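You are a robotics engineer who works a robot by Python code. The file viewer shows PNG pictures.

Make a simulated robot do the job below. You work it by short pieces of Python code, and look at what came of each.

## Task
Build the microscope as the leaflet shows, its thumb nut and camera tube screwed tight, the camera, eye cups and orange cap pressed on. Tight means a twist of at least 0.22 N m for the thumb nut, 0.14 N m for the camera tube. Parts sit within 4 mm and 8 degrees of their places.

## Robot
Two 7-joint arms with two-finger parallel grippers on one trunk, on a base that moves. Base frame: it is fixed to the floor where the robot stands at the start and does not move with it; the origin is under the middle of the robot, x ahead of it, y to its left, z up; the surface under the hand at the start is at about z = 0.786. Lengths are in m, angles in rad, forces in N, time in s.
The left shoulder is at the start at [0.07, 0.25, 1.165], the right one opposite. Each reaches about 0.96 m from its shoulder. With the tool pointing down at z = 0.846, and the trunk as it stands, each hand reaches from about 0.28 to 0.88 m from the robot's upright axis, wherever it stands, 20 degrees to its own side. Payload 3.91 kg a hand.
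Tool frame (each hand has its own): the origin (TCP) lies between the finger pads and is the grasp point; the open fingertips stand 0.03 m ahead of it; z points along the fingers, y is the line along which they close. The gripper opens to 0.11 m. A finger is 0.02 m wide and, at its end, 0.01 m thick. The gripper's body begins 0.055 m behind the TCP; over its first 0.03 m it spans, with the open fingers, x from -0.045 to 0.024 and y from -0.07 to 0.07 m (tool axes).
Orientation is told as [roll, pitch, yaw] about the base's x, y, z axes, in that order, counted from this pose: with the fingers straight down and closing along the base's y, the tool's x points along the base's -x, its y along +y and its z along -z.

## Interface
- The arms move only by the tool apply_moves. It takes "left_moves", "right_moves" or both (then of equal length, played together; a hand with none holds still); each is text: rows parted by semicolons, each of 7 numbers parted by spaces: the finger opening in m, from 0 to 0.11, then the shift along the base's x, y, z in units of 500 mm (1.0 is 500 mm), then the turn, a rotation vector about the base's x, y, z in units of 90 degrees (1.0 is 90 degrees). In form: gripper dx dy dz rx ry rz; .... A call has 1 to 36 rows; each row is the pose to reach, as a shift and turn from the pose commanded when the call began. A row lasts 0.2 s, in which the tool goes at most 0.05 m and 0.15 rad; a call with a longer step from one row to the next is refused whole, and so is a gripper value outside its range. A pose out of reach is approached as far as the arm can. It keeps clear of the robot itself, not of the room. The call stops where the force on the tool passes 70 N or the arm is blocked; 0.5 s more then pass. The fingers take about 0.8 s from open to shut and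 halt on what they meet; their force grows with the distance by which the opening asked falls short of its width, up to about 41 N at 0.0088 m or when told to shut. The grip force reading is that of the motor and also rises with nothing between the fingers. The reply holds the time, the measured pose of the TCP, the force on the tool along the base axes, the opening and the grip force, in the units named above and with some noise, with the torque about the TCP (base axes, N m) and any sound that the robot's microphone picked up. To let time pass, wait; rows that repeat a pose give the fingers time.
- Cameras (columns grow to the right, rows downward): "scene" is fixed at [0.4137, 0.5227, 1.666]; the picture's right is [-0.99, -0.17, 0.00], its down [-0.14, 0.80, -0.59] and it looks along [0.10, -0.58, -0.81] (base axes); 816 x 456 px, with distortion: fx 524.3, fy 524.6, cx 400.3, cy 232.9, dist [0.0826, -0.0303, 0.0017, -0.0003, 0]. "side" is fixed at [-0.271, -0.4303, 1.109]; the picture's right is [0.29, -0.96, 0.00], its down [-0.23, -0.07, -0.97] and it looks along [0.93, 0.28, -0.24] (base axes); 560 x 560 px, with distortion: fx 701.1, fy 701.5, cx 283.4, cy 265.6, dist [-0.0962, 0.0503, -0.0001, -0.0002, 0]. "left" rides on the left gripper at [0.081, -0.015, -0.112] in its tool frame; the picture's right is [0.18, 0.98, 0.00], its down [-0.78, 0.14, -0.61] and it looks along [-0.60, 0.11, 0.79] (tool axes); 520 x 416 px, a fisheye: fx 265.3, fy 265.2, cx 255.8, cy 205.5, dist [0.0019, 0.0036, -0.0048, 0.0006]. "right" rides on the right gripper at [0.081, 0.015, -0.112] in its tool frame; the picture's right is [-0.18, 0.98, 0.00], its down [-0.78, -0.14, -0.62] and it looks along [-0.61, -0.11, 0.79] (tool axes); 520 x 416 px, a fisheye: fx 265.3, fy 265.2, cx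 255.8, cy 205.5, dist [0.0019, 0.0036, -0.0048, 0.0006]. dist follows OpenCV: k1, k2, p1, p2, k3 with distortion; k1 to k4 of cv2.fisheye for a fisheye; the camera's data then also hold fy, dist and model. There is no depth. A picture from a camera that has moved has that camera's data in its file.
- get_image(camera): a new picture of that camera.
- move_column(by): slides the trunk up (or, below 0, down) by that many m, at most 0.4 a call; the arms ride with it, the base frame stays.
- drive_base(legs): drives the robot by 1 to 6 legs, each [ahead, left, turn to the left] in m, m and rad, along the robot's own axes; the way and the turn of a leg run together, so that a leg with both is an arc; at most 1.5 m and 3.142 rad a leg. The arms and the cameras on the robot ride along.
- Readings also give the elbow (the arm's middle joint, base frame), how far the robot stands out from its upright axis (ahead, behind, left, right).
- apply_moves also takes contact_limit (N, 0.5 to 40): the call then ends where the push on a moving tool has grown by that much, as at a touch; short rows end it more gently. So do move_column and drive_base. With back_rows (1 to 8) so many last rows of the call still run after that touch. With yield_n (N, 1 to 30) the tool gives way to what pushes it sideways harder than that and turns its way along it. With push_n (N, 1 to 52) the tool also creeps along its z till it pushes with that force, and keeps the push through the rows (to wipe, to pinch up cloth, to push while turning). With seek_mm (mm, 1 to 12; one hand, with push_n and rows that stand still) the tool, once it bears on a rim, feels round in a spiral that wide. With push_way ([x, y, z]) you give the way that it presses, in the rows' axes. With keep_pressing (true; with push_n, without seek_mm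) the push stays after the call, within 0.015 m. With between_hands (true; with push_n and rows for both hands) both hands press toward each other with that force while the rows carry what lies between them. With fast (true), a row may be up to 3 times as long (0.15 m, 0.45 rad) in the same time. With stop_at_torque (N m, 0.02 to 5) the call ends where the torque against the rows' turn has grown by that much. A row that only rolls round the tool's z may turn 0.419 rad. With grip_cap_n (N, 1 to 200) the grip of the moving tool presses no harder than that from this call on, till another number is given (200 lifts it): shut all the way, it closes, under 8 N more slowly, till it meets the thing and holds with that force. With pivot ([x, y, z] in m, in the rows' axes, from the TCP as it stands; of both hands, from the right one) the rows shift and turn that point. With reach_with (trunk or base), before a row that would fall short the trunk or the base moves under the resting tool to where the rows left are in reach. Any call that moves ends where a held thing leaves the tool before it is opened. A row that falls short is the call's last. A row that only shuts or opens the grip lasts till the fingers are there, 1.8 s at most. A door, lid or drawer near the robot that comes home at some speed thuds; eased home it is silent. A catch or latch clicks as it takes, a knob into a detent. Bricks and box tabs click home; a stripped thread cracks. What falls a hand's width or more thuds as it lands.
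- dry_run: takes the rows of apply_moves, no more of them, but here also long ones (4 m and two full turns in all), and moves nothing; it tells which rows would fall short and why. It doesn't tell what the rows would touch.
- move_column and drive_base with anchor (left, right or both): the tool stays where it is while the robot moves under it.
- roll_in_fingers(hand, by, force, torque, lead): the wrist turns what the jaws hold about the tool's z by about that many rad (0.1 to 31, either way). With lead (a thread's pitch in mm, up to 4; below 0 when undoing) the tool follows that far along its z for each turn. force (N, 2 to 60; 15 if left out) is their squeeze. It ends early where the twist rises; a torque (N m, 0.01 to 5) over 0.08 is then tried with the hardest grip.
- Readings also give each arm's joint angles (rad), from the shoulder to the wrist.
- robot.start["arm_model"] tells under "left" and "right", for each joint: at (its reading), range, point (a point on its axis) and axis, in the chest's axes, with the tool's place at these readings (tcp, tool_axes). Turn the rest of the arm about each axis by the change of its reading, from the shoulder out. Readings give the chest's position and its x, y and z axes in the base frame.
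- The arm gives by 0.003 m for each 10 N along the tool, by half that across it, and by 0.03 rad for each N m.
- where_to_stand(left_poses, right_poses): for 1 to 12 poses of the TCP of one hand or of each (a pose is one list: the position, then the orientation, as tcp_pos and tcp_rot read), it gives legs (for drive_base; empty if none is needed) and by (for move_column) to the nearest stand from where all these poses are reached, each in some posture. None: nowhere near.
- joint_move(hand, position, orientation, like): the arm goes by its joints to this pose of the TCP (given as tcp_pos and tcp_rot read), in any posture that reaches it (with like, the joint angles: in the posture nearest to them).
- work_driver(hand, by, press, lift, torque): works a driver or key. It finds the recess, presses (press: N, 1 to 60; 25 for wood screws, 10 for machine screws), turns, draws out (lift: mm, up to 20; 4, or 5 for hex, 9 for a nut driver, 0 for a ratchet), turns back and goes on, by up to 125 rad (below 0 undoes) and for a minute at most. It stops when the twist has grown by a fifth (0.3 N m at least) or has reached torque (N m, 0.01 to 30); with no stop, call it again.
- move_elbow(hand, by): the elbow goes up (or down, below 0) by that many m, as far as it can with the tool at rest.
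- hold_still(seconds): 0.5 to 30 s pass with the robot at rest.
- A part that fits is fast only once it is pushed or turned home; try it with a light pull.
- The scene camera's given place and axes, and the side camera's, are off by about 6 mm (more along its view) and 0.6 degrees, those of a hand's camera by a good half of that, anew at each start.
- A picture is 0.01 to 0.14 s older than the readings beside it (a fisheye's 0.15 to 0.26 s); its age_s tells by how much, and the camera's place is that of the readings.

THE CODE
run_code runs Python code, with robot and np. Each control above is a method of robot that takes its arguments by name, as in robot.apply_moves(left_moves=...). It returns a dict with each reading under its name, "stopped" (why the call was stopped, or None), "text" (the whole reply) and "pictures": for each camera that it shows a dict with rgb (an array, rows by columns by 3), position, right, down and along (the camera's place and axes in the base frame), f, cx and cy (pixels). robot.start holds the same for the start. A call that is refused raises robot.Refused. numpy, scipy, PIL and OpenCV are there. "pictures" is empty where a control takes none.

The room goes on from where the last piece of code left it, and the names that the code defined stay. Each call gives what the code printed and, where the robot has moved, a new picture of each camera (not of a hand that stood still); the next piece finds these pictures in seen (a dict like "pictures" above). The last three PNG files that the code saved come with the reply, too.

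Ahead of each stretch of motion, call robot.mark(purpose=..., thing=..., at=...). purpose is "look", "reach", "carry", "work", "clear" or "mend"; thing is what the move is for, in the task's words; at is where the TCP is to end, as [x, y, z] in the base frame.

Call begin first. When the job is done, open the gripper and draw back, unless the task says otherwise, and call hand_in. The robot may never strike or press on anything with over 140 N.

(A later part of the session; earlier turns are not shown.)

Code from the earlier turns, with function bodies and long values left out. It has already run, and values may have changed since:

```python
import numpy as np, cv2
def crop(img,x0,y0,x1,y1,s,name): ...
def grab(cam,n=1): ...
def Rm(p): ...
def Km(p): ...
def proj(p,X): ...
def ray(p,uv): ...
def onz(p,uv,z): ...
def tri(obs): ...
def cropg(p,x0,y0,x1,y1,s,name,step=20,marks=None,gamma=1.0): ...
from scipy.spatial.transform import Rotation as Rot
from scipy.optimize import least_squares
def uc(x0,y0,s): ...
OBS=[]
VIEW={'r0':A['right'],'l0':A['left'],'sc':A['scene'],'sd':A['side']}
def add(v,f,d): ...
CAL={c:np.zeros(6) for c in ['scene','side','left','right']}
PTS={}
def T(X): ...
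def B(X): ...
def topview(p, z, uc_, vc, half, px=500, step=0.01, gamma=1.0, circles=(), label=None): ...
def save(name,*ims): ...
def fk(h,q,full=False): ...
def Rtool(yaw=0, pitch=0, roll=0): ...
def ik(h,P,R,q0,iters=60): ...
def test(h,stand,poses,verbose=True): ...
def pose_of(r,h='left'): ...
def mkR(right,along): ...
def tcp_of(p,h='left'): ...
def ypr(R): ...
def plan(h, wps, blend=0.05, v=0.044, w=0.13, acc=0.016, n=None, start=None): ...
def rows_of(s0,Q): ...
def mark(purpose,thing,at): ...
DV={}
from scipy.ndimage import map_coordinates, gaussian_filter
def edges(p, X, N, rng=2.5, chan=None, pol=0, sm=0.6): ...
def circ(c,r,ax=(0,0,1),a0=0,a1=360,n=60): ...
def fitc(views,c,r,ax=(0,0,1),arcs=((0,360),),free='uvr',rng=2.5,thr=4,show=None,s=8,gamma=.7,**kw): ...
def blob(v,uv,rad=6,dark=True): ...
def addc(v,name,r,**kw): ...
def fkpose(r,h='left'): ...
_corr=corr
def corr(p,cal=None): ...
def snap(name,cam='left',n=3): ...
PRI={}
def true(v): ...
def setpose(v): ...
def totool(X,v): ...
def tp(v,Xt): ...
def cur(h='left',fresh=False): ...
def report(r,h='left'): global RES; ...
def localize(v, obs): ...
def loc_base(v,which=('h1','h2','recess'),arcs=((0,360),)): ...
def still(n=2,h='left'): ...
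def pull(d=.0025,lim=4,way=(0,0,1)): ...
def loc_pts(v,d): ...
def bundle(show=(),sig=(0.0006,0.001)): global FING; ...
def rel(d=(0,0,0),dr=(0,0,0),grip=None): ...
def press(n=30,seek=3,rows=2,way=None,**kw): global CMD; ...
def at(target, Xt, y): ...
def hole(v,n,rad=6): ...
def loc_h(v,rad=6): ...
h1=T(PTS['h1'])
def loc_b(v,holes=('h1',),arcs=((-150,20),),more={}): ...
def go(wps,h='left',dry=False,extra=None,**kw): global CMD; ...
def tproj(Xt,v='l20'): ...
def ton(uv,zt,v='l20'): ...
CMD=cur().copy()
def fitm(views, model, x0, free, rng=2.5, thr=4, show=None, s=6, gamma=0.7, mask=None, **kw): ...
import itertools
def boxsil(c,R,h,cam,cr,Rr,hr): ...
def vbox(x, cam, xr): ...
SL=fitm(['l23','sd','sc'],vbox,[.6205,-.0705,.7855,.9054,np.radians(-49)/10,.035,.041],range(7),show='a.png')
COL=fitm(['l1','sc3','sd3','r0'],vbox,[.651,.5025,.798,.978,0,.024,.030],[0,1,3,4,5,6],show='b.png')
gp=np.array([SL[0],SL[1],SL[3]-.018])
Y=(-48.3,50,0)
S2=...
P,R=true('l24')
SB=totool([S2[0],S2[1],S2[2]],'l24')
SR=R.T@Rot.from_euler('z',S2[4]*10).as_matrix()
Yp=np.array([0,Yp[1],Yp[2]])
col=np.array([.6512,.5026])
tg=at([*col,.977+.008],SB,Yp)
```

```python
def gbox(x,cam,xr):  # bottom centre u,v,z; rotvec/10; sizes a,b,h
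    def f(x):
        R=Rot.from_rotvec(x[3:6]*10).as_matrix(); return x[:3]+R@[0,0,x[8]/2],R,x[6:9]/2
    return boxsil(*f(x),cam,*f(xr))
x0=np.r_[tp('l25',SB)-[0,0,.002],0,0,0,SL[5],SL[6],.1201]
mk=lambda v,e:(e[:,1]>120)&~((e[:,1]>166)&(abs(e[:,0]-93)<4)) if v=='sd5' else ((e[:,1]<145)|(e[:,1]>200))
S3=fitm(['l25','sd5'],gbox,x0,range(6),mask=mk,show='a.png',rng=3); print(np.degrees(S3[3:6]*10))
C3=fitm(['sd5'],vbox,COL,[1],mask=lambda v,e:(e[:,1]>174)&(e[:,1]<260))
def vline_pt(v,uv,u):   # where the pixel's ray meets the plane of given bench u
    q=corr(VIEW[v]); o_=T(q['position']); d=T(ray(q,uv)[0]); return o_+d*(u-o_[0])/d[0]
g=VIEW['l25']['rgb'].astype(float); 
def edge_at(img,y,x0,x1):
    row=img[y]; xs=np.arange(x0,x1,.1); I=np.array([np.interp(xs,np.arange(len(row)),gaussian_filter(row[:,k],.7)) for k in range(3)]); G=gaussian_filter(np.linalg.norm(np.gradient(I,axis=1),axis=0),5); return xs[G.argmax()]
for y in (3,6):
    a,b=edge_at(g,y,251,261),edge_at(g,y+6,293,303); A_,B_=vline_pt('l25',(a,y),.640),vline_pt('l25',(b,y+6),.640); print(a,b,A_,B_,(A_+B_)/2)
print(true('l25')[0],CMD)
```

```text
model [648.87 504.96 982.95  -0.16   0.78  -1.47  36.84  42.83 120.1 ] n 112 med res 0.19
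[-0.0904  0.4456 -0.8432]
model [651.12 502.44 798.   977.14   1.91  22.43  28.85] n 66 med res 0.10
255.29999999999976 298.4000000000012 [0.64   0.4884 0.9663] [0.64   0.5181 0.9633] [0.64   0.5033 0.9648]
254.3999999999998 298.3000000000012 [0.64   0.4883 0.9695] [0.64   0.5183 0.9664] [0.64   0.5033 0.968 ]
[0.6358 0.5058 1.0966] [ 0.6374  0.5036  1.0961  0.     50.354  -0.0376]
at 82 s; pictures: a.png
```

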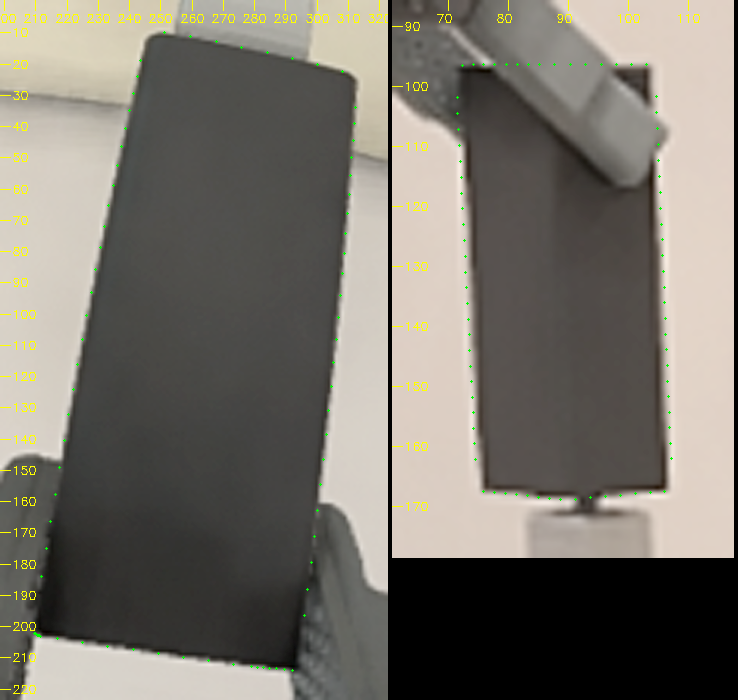

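```python
def sleeve_off(l,s):
    x0=np.r_[tp(l,SB3),S3[3:]]
    mk=lambda v,e:(e[:,1]>123)&~((e[:,1]>166)&(abs(e[:,0]-93)<4)) if v==s else ((e[:,1]<145)|(e[:,1]>200))
    S=fitm([l,s],gbox,x0,range(6),mask=mk,rng=3); g=VIEW[l]['rgb'].astype(float)
    a,b=edge_at(g,4,250,263),edge_at(g,10,293,306); cv_=(vline_pt(l,(a,4),.640)[1]+vline_pt(l,(b,10),.640)[1])/2
    dv=S[1]-cv_; lat=(S[0]-.65112)*.8-(S[1]-.50244)*.6
    print('dv',dv*1000,'du',(lat+.6*dv)/.8*1000,'tilt',np.degrees(S[3:6]*10)); return S
SB3=totool(S3,'l25')
go([rel((.0017,-.001,-.003),(.3,.35,0))],n=2,extra=[0])
snap('l26'); snap('sd6','side',3); S4=sleeve_off('l26','sd6')
cropg(VIEW['sd6'],60,140,130,200,10,'c.png',10,gamma=.7)
```

```text
t 82.4 stop: None | pos [ 636.8  503.2 1093.7] ypr [ 0.45 50.94 -0.26] F [-0.3 -0.  -1.5] M [-0.01  0.02 -0.03] open 0.0434 41.2 
   q [0.927, 1.452, -1.089, 1.95, 0.862, -0.703, 0.785] elbow [0.15 0.65 1.26] chest z 1.2933
   lag [-2.4  0.6  0.7  0.1  0.2 -0.2]
model [651.02 502.14 980.24  -0.41  -0.26  -0.73  36.84  42.83 120.1 ] n 109 med res 0.20
dv 0.7994534099515782 du 0.721661526625672 tilt [-0.2322 -0.1492 -0.4171]
at 82 s; pictures: scene, left, side, c.png
```

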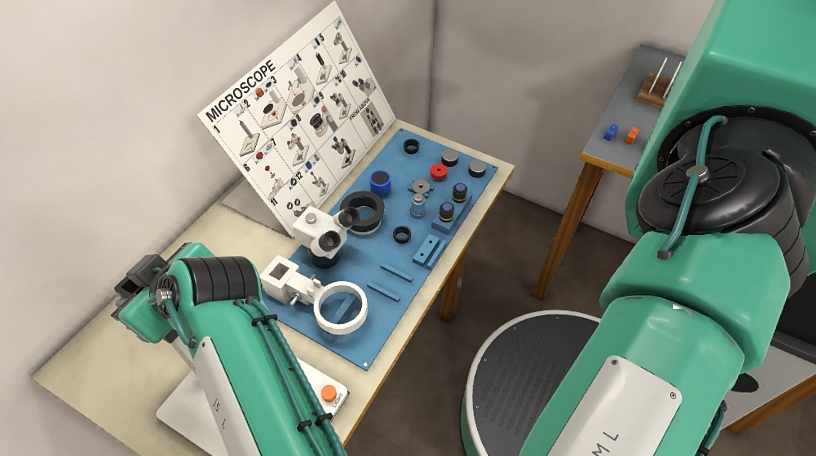

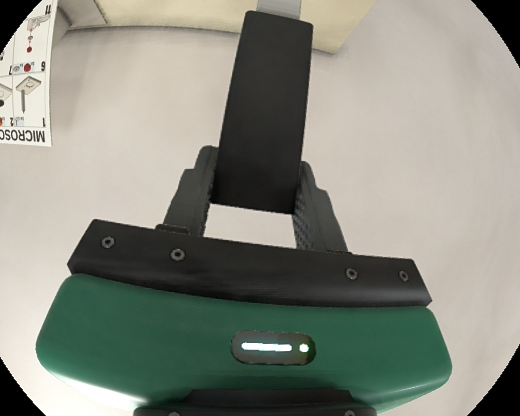

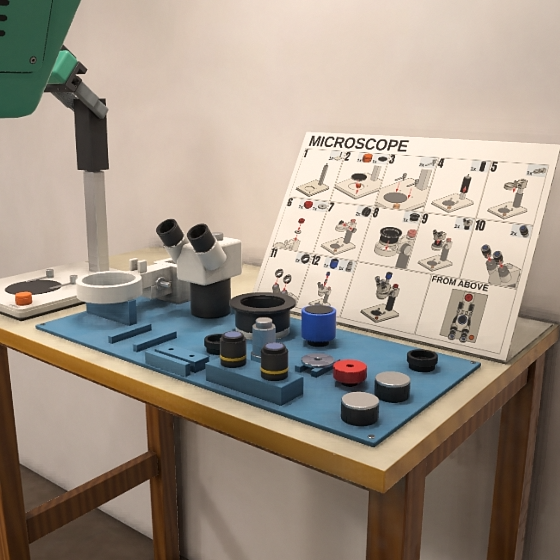

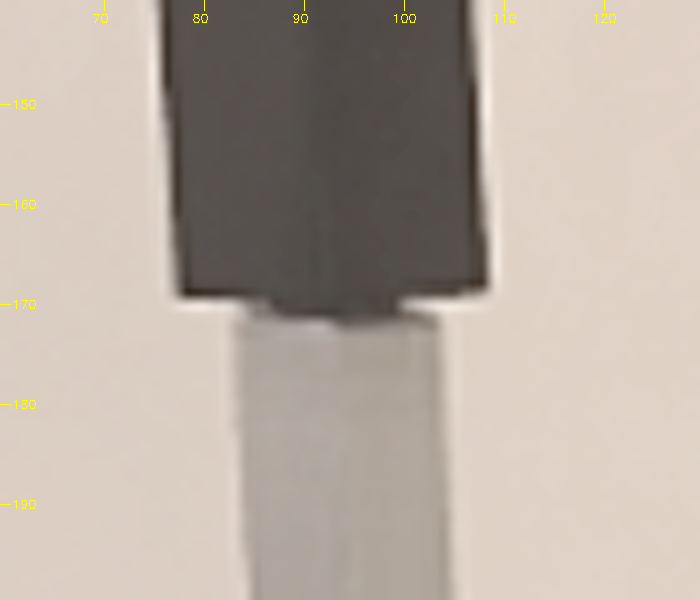

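```python
go([rel((-.0002,-.0005,-.001)),rel((-.0002,-.0005,-.03))],contact_limit=7,v=.005,blend=.0005)
```

```text
t 84.3 stop: None | pos [ 638.3  503.3 1064.6] ypr [ 0.35 50.83 -0.18] F [-1.7  0.2 -1.5] M [ 0.01  0.06 -0.03] open 0.0434 40.8 
   q [0.88, 1.431, -1.107, 1.927, 0.787, -0.663, 0.834] elbow [0.16 0.65 1.25] chest z 1.2933
   lag [-0.6  1.2  1.5  0.1  0.1 -0.1]
at 84 s; pictures: scene, left, side
```

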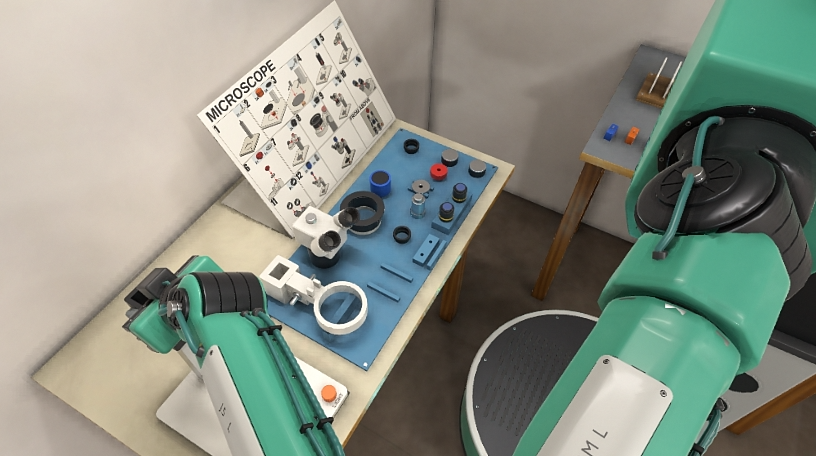

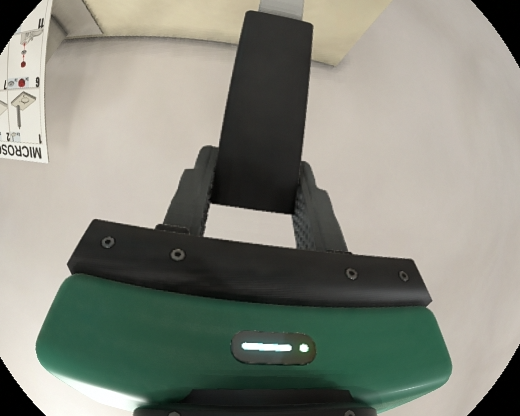

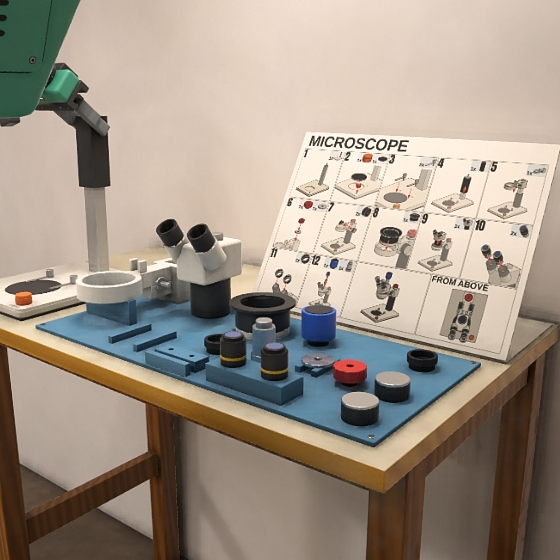

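```python
go([rel((-.0008,0,-.02)),rel((-.0008,0,-.156))],contact_limit=8,v=.01,blend=.005)
snap('l27')
```

```text
t 91.4 stop: stopped in row 16 (left hand): the force on the tool changed by as much as was asked; the commanded pose now lies on the row's line, as far along as the tool got | pos [637.3 504.  911.4] ypr [ 0.27 51.04 -0.24] F [-0.4 -0.9 -1.3] M [-0.    0.04  0.01] open 0.0434 40.4 
   q [0.672, 1.283, -1.189, 1.738, 0.333, -0.466, 1.164] elbow [0.18 0.64 1.19] chest z 1.291
   > stopped in row 16 (left hand): the force on the tool changed by as much as was asked; the commanded pose now lies on the row's line, as far along as the tool got
at 91 s; pictures: scene, left, side
```

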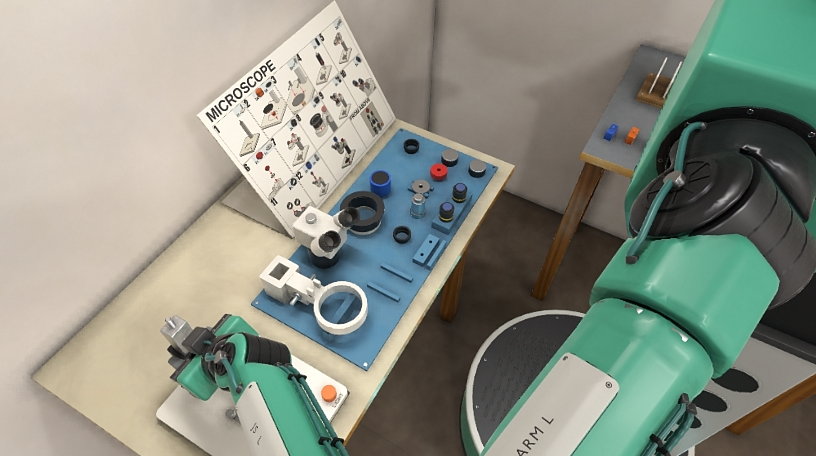

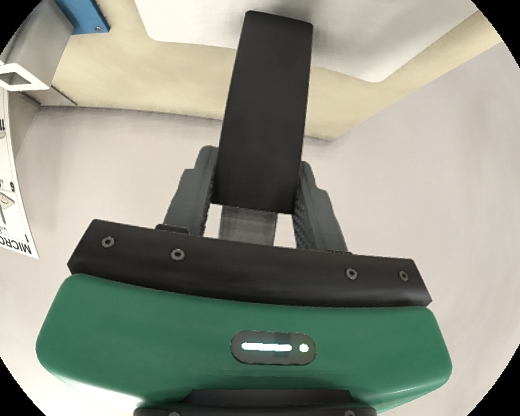

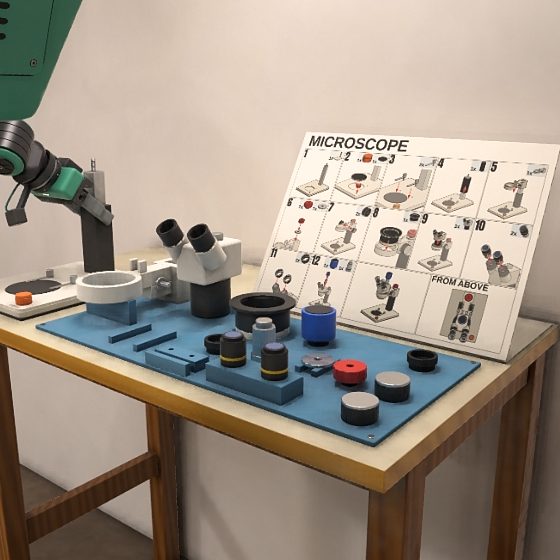

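```python
def rect(x,cam=None,xr=None):  # u,v,z,yaw/10,a,b : four top edges
    R=Rot.from_euler('z',x[3]*10).as_matrix(); out=[]
    for k,s in itertools.product((0,1),(-1,1)):
        n=24; L=np.zeros((n,3)); L[:,k]=s*x[4+k]/2; L[:,1-k]=np.linspace(-.88,.88,n)*x[5-k]/2; N=np.zeros(3); N[k]=s
        out.append((x[:3]+L@R.T,np.tile(R@N,(n,1))))
    return out
def free_px(v,e):   # not on the hand itself
    if VIEW[v]['cam']!='left': return np.ones(len(e),bool)
    return (e[:,1]<205+(e[:,0]-90)*.12)|(e[:,0]<40)|(e[:,0]>455)
BASE=fitm(['l4','l11','l20','l17','l1'],rect,[.5575,.5025,.798,0,.25,.19],[0,1,3,4,5],mask=free_px,show='a.png',s=1.3)
f=uc(90,0,6); g=uc(150,240,6); k=uc(0,140,5)
print('pinL end',[T(a) if i==0 else a for i,a in enumerate(tri([(corr(VIEW['l1']),f(1238,367)),(corr(VIEW['sc']),g(851,379))]))])
print('pinR end',[T(a) if i==0 else a for i,a in enumerate(tri([(corr(VIEW['l1']),f(880,301)),(corr(VIEW['sd']),k(845,720)),(corr(VIEW['sc']),g(985,212))]))])
RING=fitc(['l0','sc2',('l1',((-40,40),)),('sd',((-80,80),))],[.5164,.303,.846],.039,free='uvzr',show='b.png')
save('c.png',cropg(VIEW['l21'],0,110,110,280,5,None,10),cropg(VIEW['l22'],0,110,110,290,5,None,10))
```

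```text
model [556.35 502.54 798.    -0.01 249.67 189.88] n 243 med res 0.19
pinL end [array([0.6004, 0.3378, 0.8278]), [array([-0.2, -0.5]), array([-0.4, -0. ])]]
pinR end [array([0.602 , 0.268 , 0.8248]), [array([ 0.6, -0.2]), array([-0.1,  0.4]), array([-0.1, -0.5])]]
circle [516.54 302.48 845.49  38.41] n 191 med res 0.10
at 91 s; pictures: a.png, c.png
```

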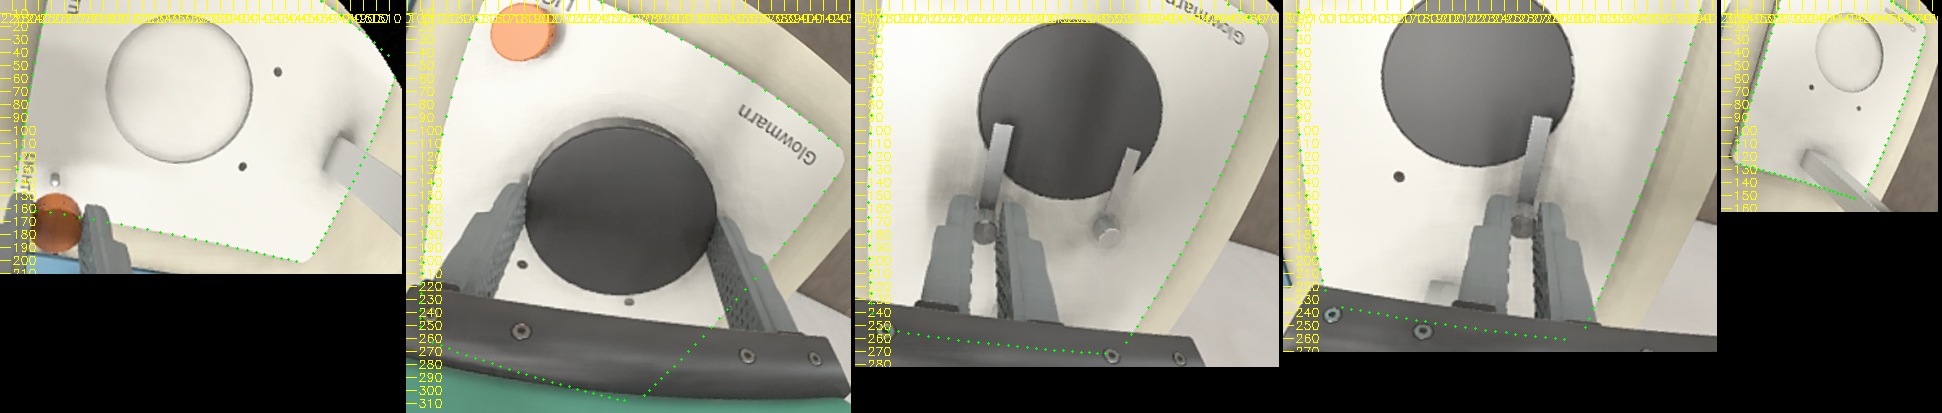

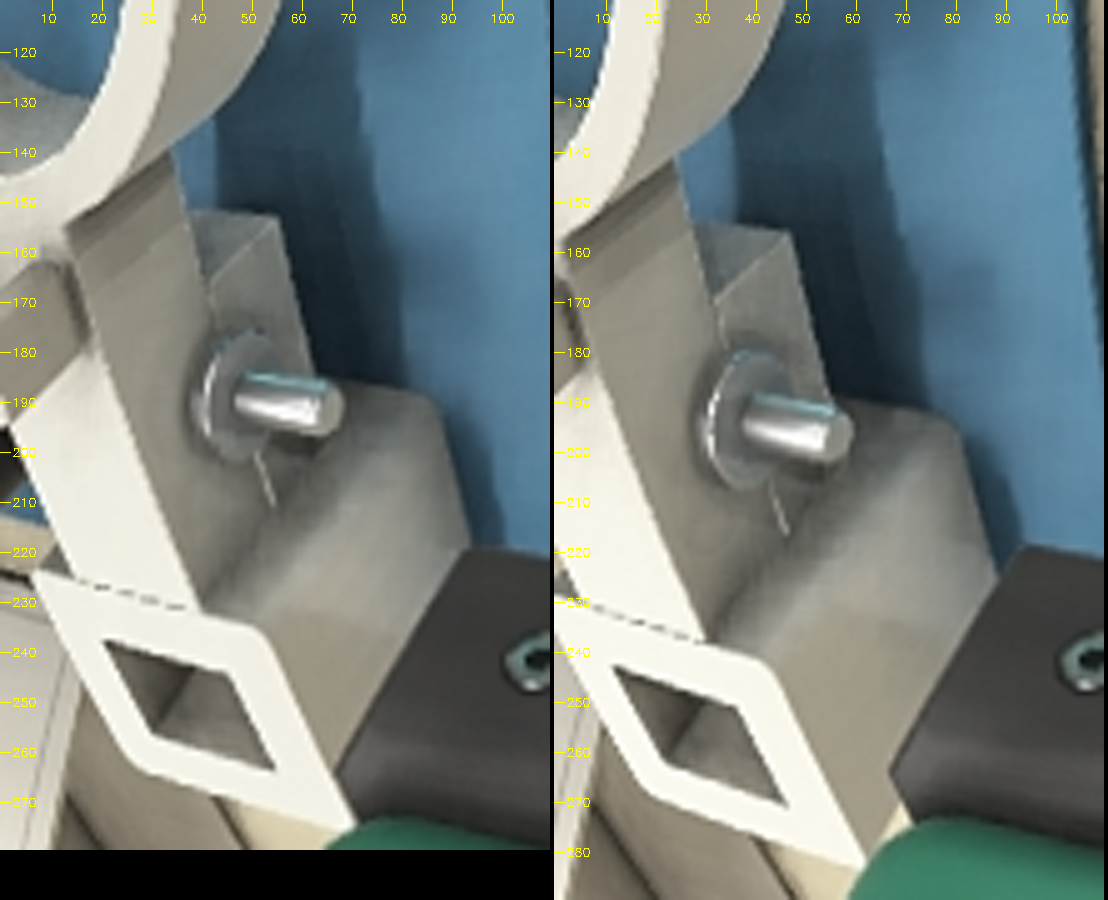

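```python
mark('clear','sleeve',[.575,.50,.965])
go([rel(grip=.062)],n=1)
mark('reach','holder',[.643,.303,.851])
go([[.572,.503,.965,0,48,0,.066],[.585,.36,.975,0,20,0,.074],[.643,.303,.95,0,0,0,.074],[.643,.303,.851,0,0,0,.074]],blend=[.035,.05,.03],acc=.012,extra=[.074])
snap('l28')
cropg(VIEW['l28'],0,0,400,260,3.5,'a.png',20)
```

```text
t 92.0 stop: None | pos [637.2 502.5 910.3] ypr [ 0.21 50.83 -0.24] F [-0.4 -0.4 -0.2] M [ 0.02  0.01 -0.01] open 0.062 0.0 
   q [0.672, 1.281, -1.19, 1.737, 0.333, -0.466, 1.162] elbow [0.18 0.64 1.2 ] chest z 1.2911
   lag [-0.9  0.5 -1.1 -0.1  0.1 -0.2]
t 95.9 stop: None | pos [641.  304.8 853.3] ypr [0.22 0.43 0.05] F [-0.2  0.5  0.6] M [-0.01 -0.   -0.02] open 0.0733 0.2 
   q [0.946, 0.756, -1.271, 1.484, 1.133, -1.382, 0.691] elbow [0.35 0.52 1.12] chest z 1.2917
   lag [-2.   1.8  2.3  0.2  0.4  0.1]
at 96 s; pictures: scene, left, side, a.png
```

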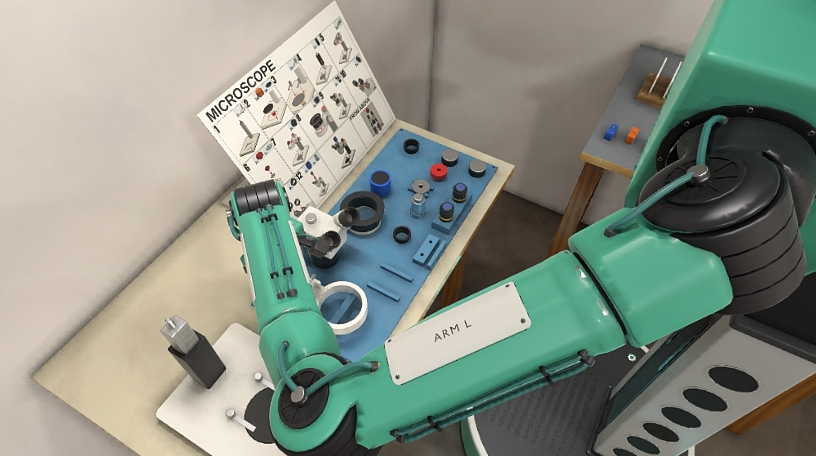

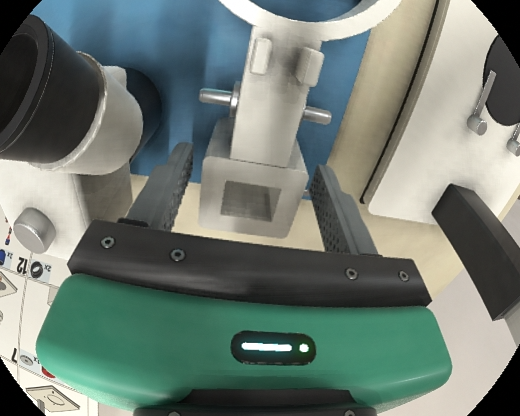

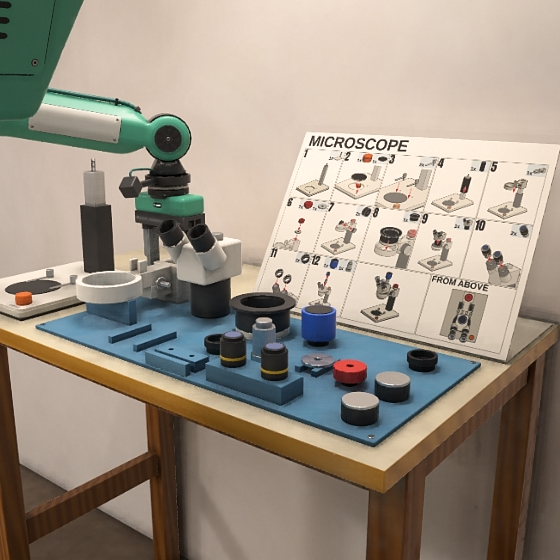

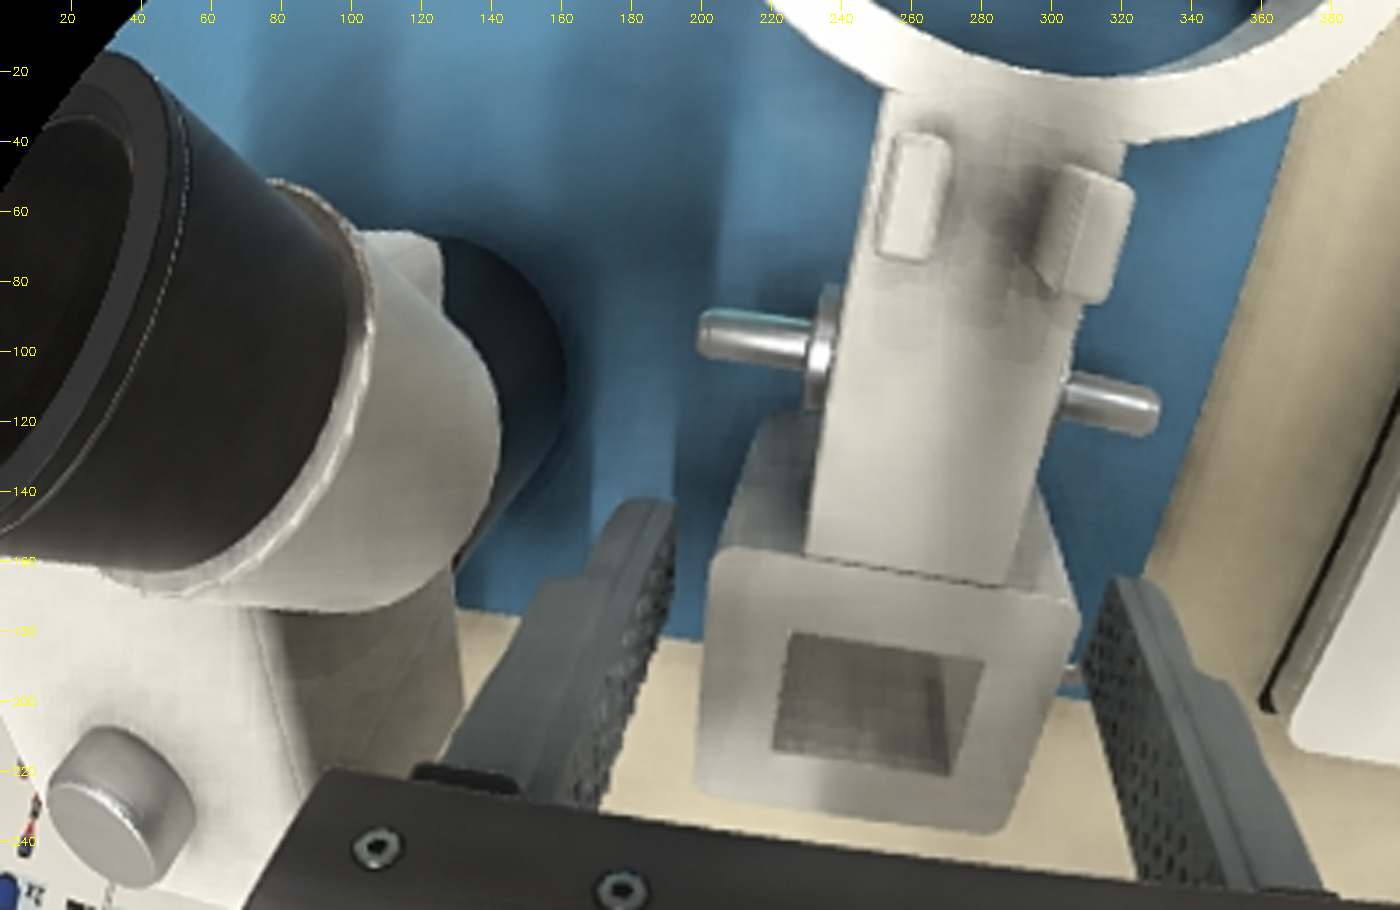

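```python
f=uc(0,0,3.5)
OBS[:]=[q for q in OBS if not(q[0]=='l0' and q[1][0]=='b')]
add('l28',f,dict(bFR=(791,631),bFL=(986,661),bBL=(950,777),bBR=(771,748)))
add('l22',uc(0,110,5),dict(bFR=(613-554,665),bFL=(739-554,706),bBL=(790-554,808),bBR=(664-554,762)))
add('l21',uc(0,110,5),dict(bFR=(102,638),bFL=(230,674),bBL=(278,772),bBR=(152,733)))
OBS[:]=[q for q in OBS if q[0] not in('l21','l22')]
bundle(('bFL','bFR','bBL','bBR','sD')); print(setpose('l28'))
BORE=np.mean([T(PTS[n]) for n in('bFL','bFR','bBL','bBR')],0); print(BORE)
CMD[:3]+=[-.0011,.0012,.0003]
go([[.643,BORE[1],.851,0,0,0,.07]],n=1,extra=[.07,0.0])
snap('l29')
cropg(VIEW['l29'],180,0,400,250,4,'a.png',20)
```

```text
{'scene': (array([ 3.3, -2.6, -1. ]), array([-0.01,  0.08, -0.01])), 'side': (array([-0.9,  3.1,  2.2]), array([-0.15, -0.12, -0.29])), 'left': (array([-0.1,  0.7,  2.7]), array([-0.17,  0.46, -0.07])), 'right': (array([ 1.1,  2.9, -7.9]), array([ 0.03, -0.06,  0.09]))}
fing [ 9.708   0.9899 29.9129 -0.    ] cost 72.45015992262012
bBL [663.4 318.2 846.4] max res 0.2
bBR [663.6 287.6 845.2] max res 0.4
bFL [639.  318.3 846.2] max res 0.1
bFR [639.  288.1 846.4] max res 0.2
sD [678.4 354.7 785. ] max res 0.1
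[0.6412 0.3036 0.8535 0.1985 0.4551 0.0997]
[0.6512 0.303  0.846 ]
t 97.3 stop: None | pos [643.4 303.5 851.6] ypr [0.07 0.4  0.1 ] F [0.4 1.4 0.8] M [-0.18  0.5  -0.16] open 0.0558 41.0 
   q [0.946, 0.75, -1.271, 1.478, 1.131, -1.382, 0.688] elbow [0.35 0.52 1.12] chest z 1.2917
   lag [0.4 0.5 0.6 0.1 0.4 0.1]
at 97 s; pictures: scene, left, side, a.png
```

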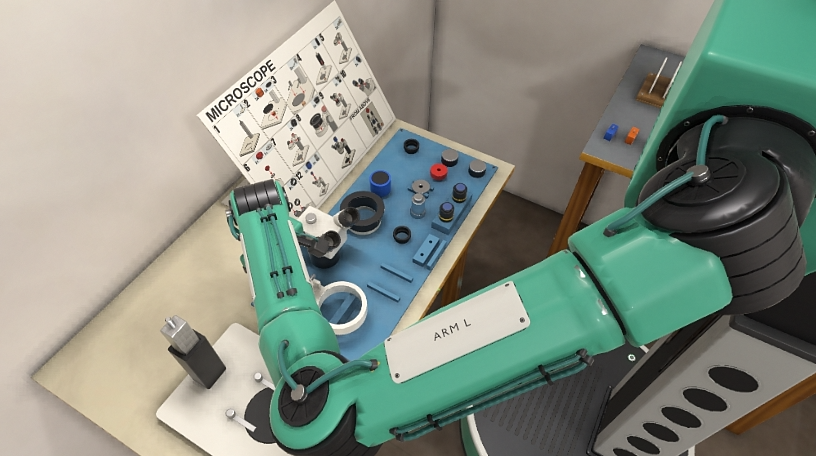

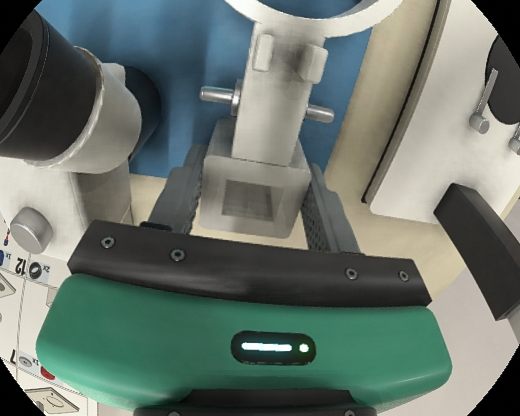

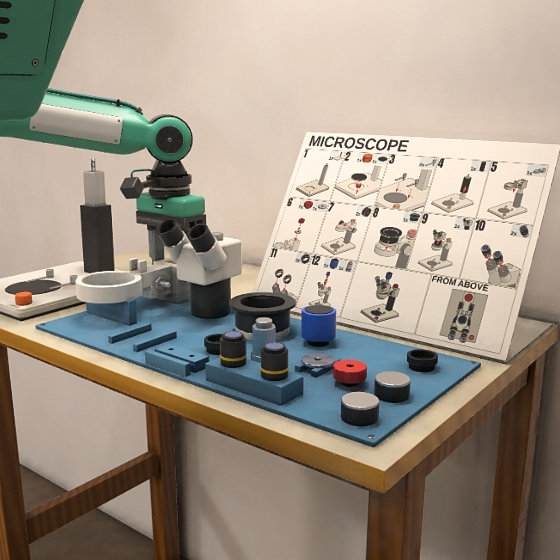

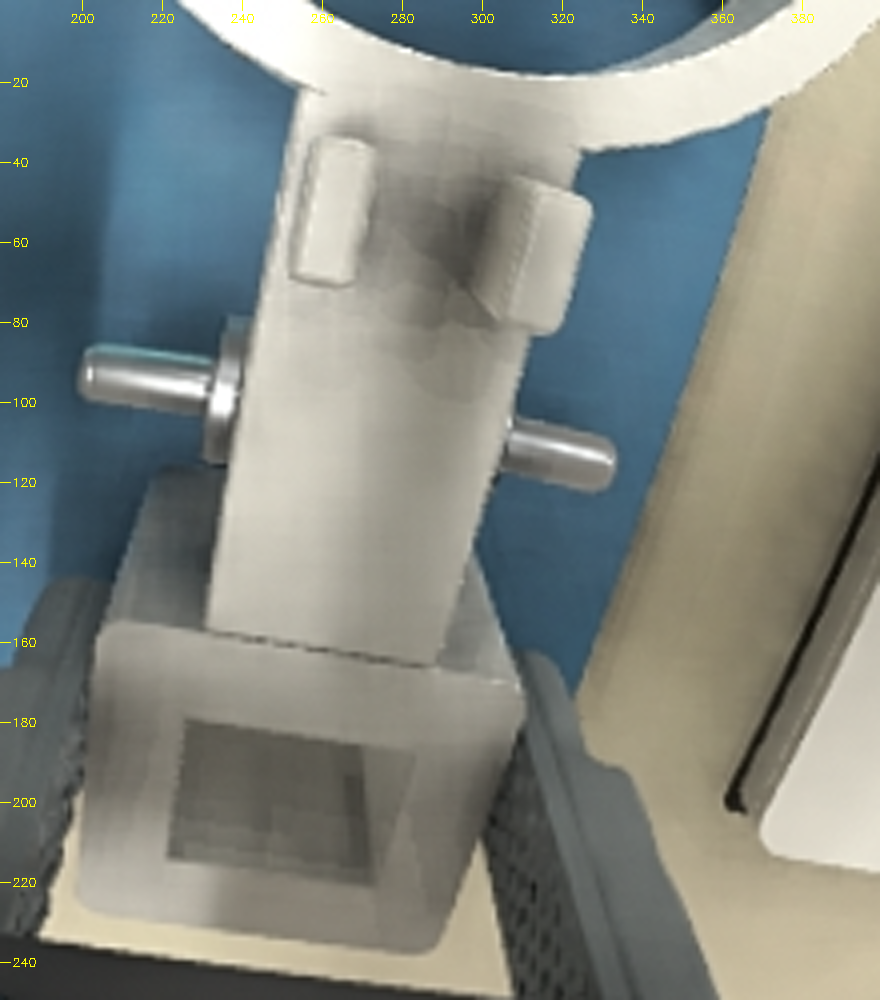

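```python
f=uc(180,0,4); BC=dict(bFR=(186,718),bFL=(419,756),bBL=(377,885),bBR=(167,857))
loc_pts('l29',{n:f(*q) for n,q in BC.items()})
P,R=true('l29'); HB=totool([BORE[0],BORE[1],.7857],'l29'); Yp=ypr(R); print(HB*1000,Yp)
tg=at([*col,.977+.007],HB,Yp); print(tg)
mark('carry','holder',tg-[0,0,.066,0,0,0])
go([np.r_[.643,.309,1.085,Yp],tg+[0,-.012,.038,0,0,0],tg+[0,0,.025,0,0,0],tg],blend=[.07,.04,.01],acc=.01,v=.04,extra=[0,0])
snap('l30'); snap('sd7','side',3); snap('sc7','scene',3)
cropg(VIEW['l30'],150,0,400,250,4,'a.png',20)
cropg(VIEW['sd7'],0,80,140,220,7,'b.png',20)
```

```text
loc l29 [643.5 302.8 850.9] [0.05 0.34 0.13] res [ 1.1  0.1 -0.1 -0.6 -0.2  1.1 -0.  -0.2]
[-7.3181  0.0745 65.2241] [0.0503 0.3383 0.1334]
[0.6435 0.5024 1.0492 0.0503 0.3383 0.1334]
t 101.7 stop: None | pos [ 644.8  503.  1047.6] ypr [0.11 0.8  0.04] F [ 0.  -0.4 -5.6] M [-0.   -0.14  0.01] open 0.0556 40.8 
   q [1.173, 1.091, -1.133, 1.485, 1.377, -1.62, 0.339] elbow [0.28 0.61 1.22] chest z 1.2896
   lag [ 1.3  0.6 -1.6  0.1  0.5 -0.1]
at 102 s; pictures: scene, left, side, a.png, b.png
```

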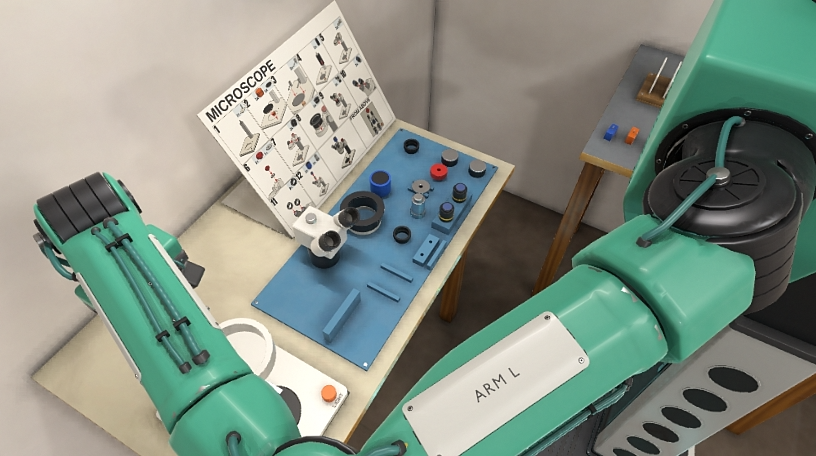

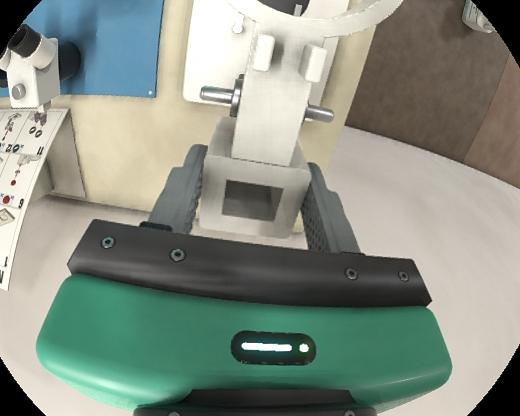

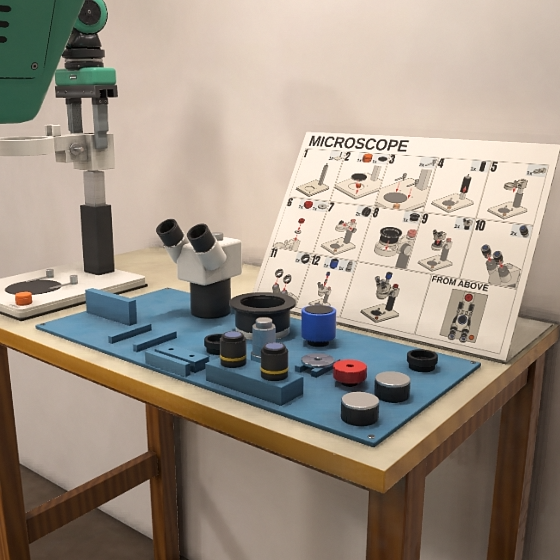

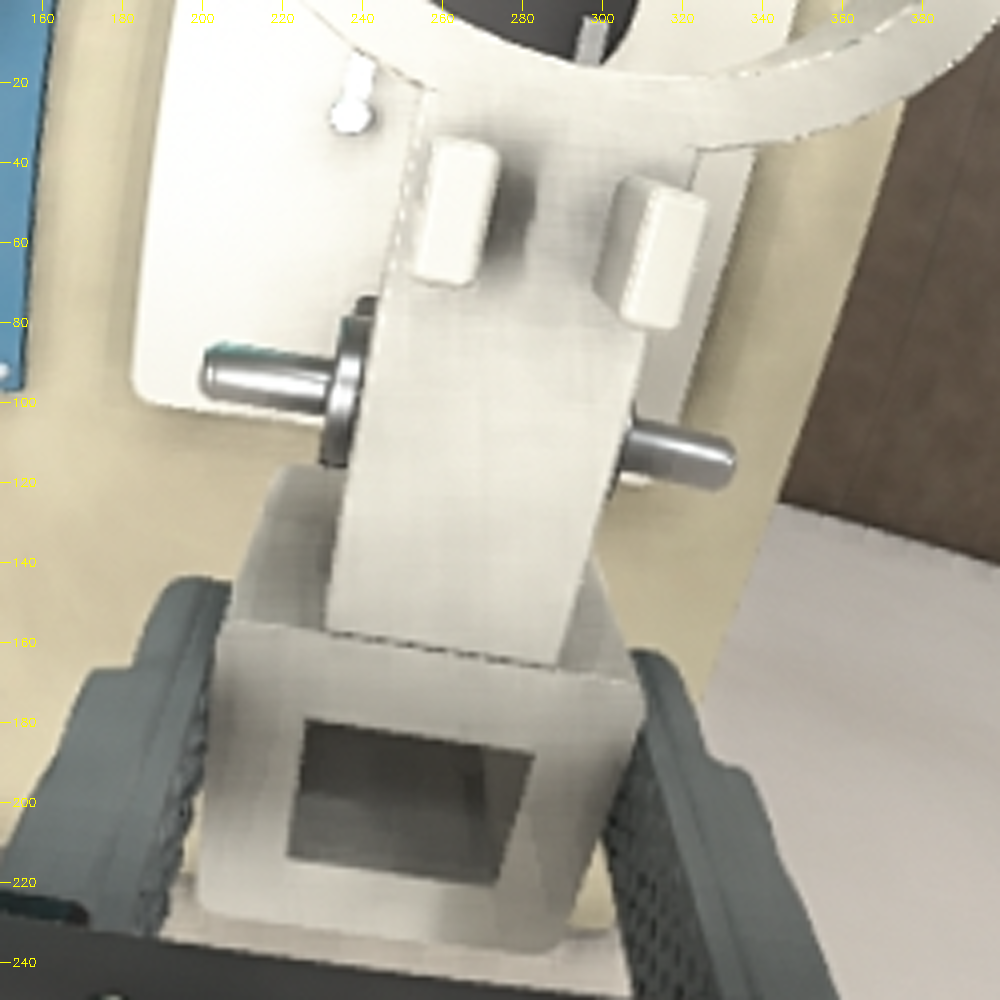

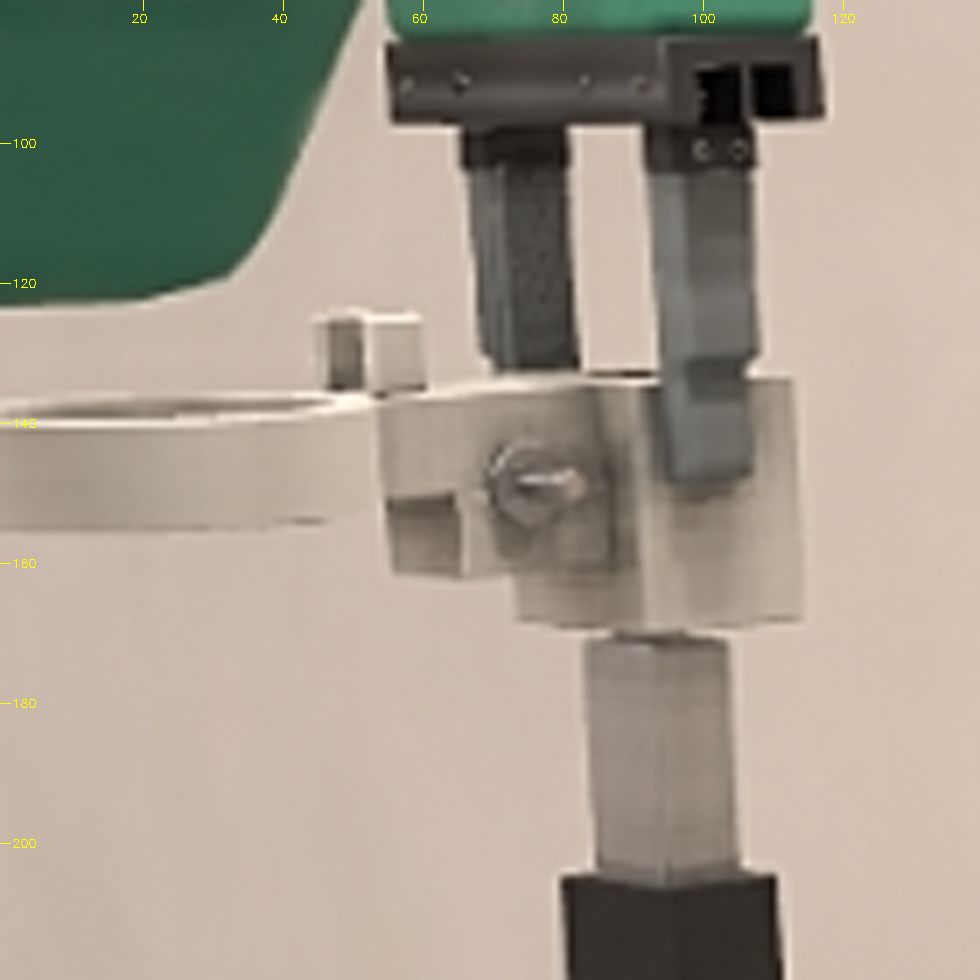

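```python
def loc_edges(v,curves,pts=(),mask=free_px,rng=2.5,thr=3,show=None):
    p=VIEW[v]; pr=np.r_[PRI.get(v,np.zeros(3)),0,0,0]; d=DV[v].copy()
    for it in range(3):
        E=[edges(p,X,N,rng=rng if it<2 else 1.3) for X,N in curves]
        def f(d):
            q=_corr(p,CAL['left']+d); r=[(((proj(q,B(X))-e)*n).sum(1))[(g>thr)&mask(v,e)]/.5 for (X,N),(e,n,g) in zip(curves,E)]
            r+=[(proj(q,B(X))[0]-u)/.25 for X,u in pts]
            return np.concatenate(r)
        def ff(d):
            r=f(d); return np.r_[np.sign(r)*np.sqrt(np.log1p(r*r)),(d-pr)/np.repeat([.0007,.001],3)]
        d=least_squares(ff,d+1e-7,x_scale=1e-3).x; DV[v]=d
    e=setpose(v); r=f(d); print('loc',v,np.round(e[:3]*1000,1),np.round(e[3:],2),'n',len(r),'med',np.round(np.median(abs(r))*.5,2))
    if show: cropg(p,0,0,520,300,3,show,20,marks=[proj(corr(p),B(X)) for X,N in curves])
loc_edges('l30',rect(BASE),[(T(PTS['sD']),blob('l30',(150.3,92.3),3,False)),(h1+[0,0,.0133],uc(150,0,4)(351,117))],mask=lambda v,e:(e[:,1]<125)&((e[:,0]<232)|((e[:,0]>320)&(e[:,1]>40)&(e[:,1]<105))),show='a.png')
print('bore foot minus column',(tp('l30',HB)[:2]-col)*1000,tp('l30',HB)[2])
g=VIEW['sd7']['rgb'].astype(float); print([(edge_at(g,y,70,78),edge_at(g,y,110,118)) for y in(164,166)],[(edge_at(g,y,80,87),edge_at(g,y,100,107)) for y in(173,175)])
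P,R=true('l30'); print(proj(corr(VIEW['sd7']),B([P+R@(HB+[a,b,-.004]) for a,b in((.0238,.0275),(-.0238,-.0275))])),proj(corr(VIEW['sd7']),B([[col[0]+a,col[1]+b,.972] for a,b in((-.0115,.0145),(.0115,-.0145))])))
```

```text
loc l30 [ 644.6  503.7 1047.2] [0.17 0.85 0.06] n 36 med 0.11
bore foot minus column [1.6965 1.3147] 0.9821112828056562
[(73.09999999999982, 114.39999999999975), (73.29999999999981, 114.39999999999975)] [(82.79999999999984, 103.69999999999979), (82.89999999999984, 103.69999999999979)]
[[ 72.1868 165.6657]
 [114.2373 164.954 ]] [[ 82.7643 173.625 ]
 [103.9312 173.5596]]
at 102 s; pictures: a.png
```

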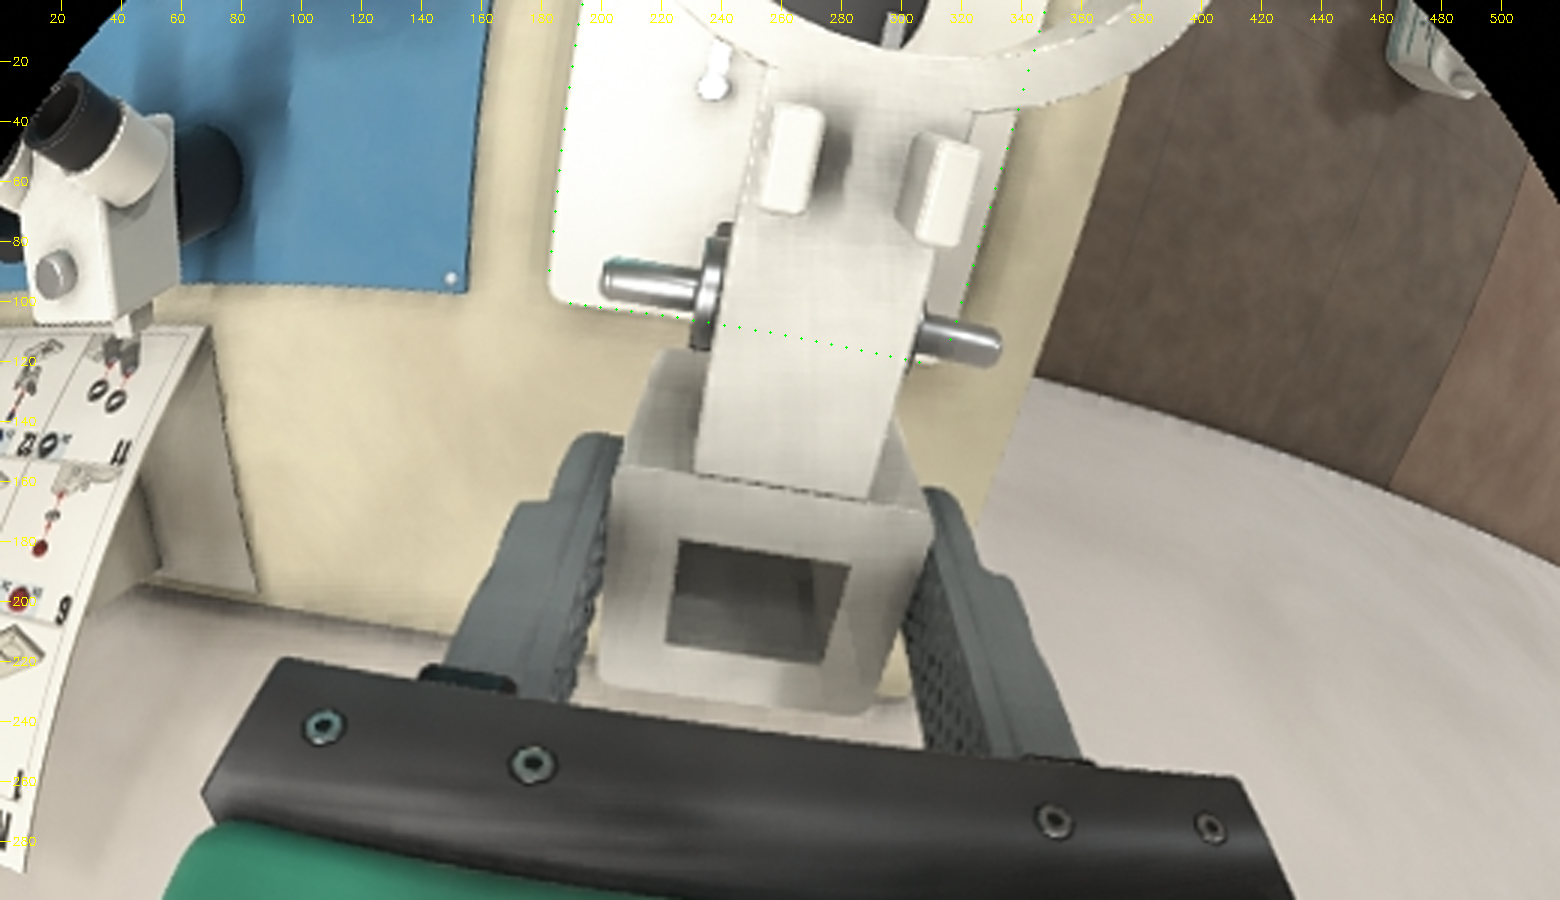

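```python
go([rel((-.0016,-.001,-.002),(-.1,-.45,0))],n=2,extra=[0])
snap('l31'); snap('sd8','side',3)
loc_edges('l31',rect(BASE),[(T(PTS['sD']),blob('l31',proj(corr(VIEW['l31']),PTS['sD'])[0],3,False))],mask=lambda v,e:(e[:,1]<125)&((e[:,0]<232)|((e[:,0]>320)&(e[:,1]>40)&(e[:,1]<105))))
print('bore foot minus column',(tp('l31',HB)[:2]-col)*1000,tp('l31',HB)[2])
g=VIEW['sd8']['rgb'].astype(float); print([(edge_at(g,y,69,78),edge_at(g,y,110,118)) for y in(164,166)],[(edge_at(g,y,80,87),edge_at(g,y,100,107)) for y in(175,177)])
```

```text
t 102.4 stop: None | pos [ 642.5  502.  1048.3] ypr [0.11 0.13 0.03] F [ 0.5 -0.5 -6. ] M [-0.03 -0.16 -0.01] open 0.0556 40.7 
   q [1.173, 1.089, -1.133, 1.485, 1.382, -1.63, 0.34] elbow [0.28 0.61 1.22] chest z 1.2896
   lag [ 0.6  0.6  1.1  0.2  0.2 -0.1]
loc l31 [ 643.9  502.5 1047.6] [0.16 0.27 0.14] n 35 med 0.2
bore foot minus column [0.3515 0.1669] 0.9824203813338988
[(72.79999999999978, 114.29999999999976), (72.79999999999978, 114.29999999999976)] [(82.89999999999984, 103.69999999999979), (82.99999999999983, 103.99999999999977)]
at 102 s; pictures: scene, side
```

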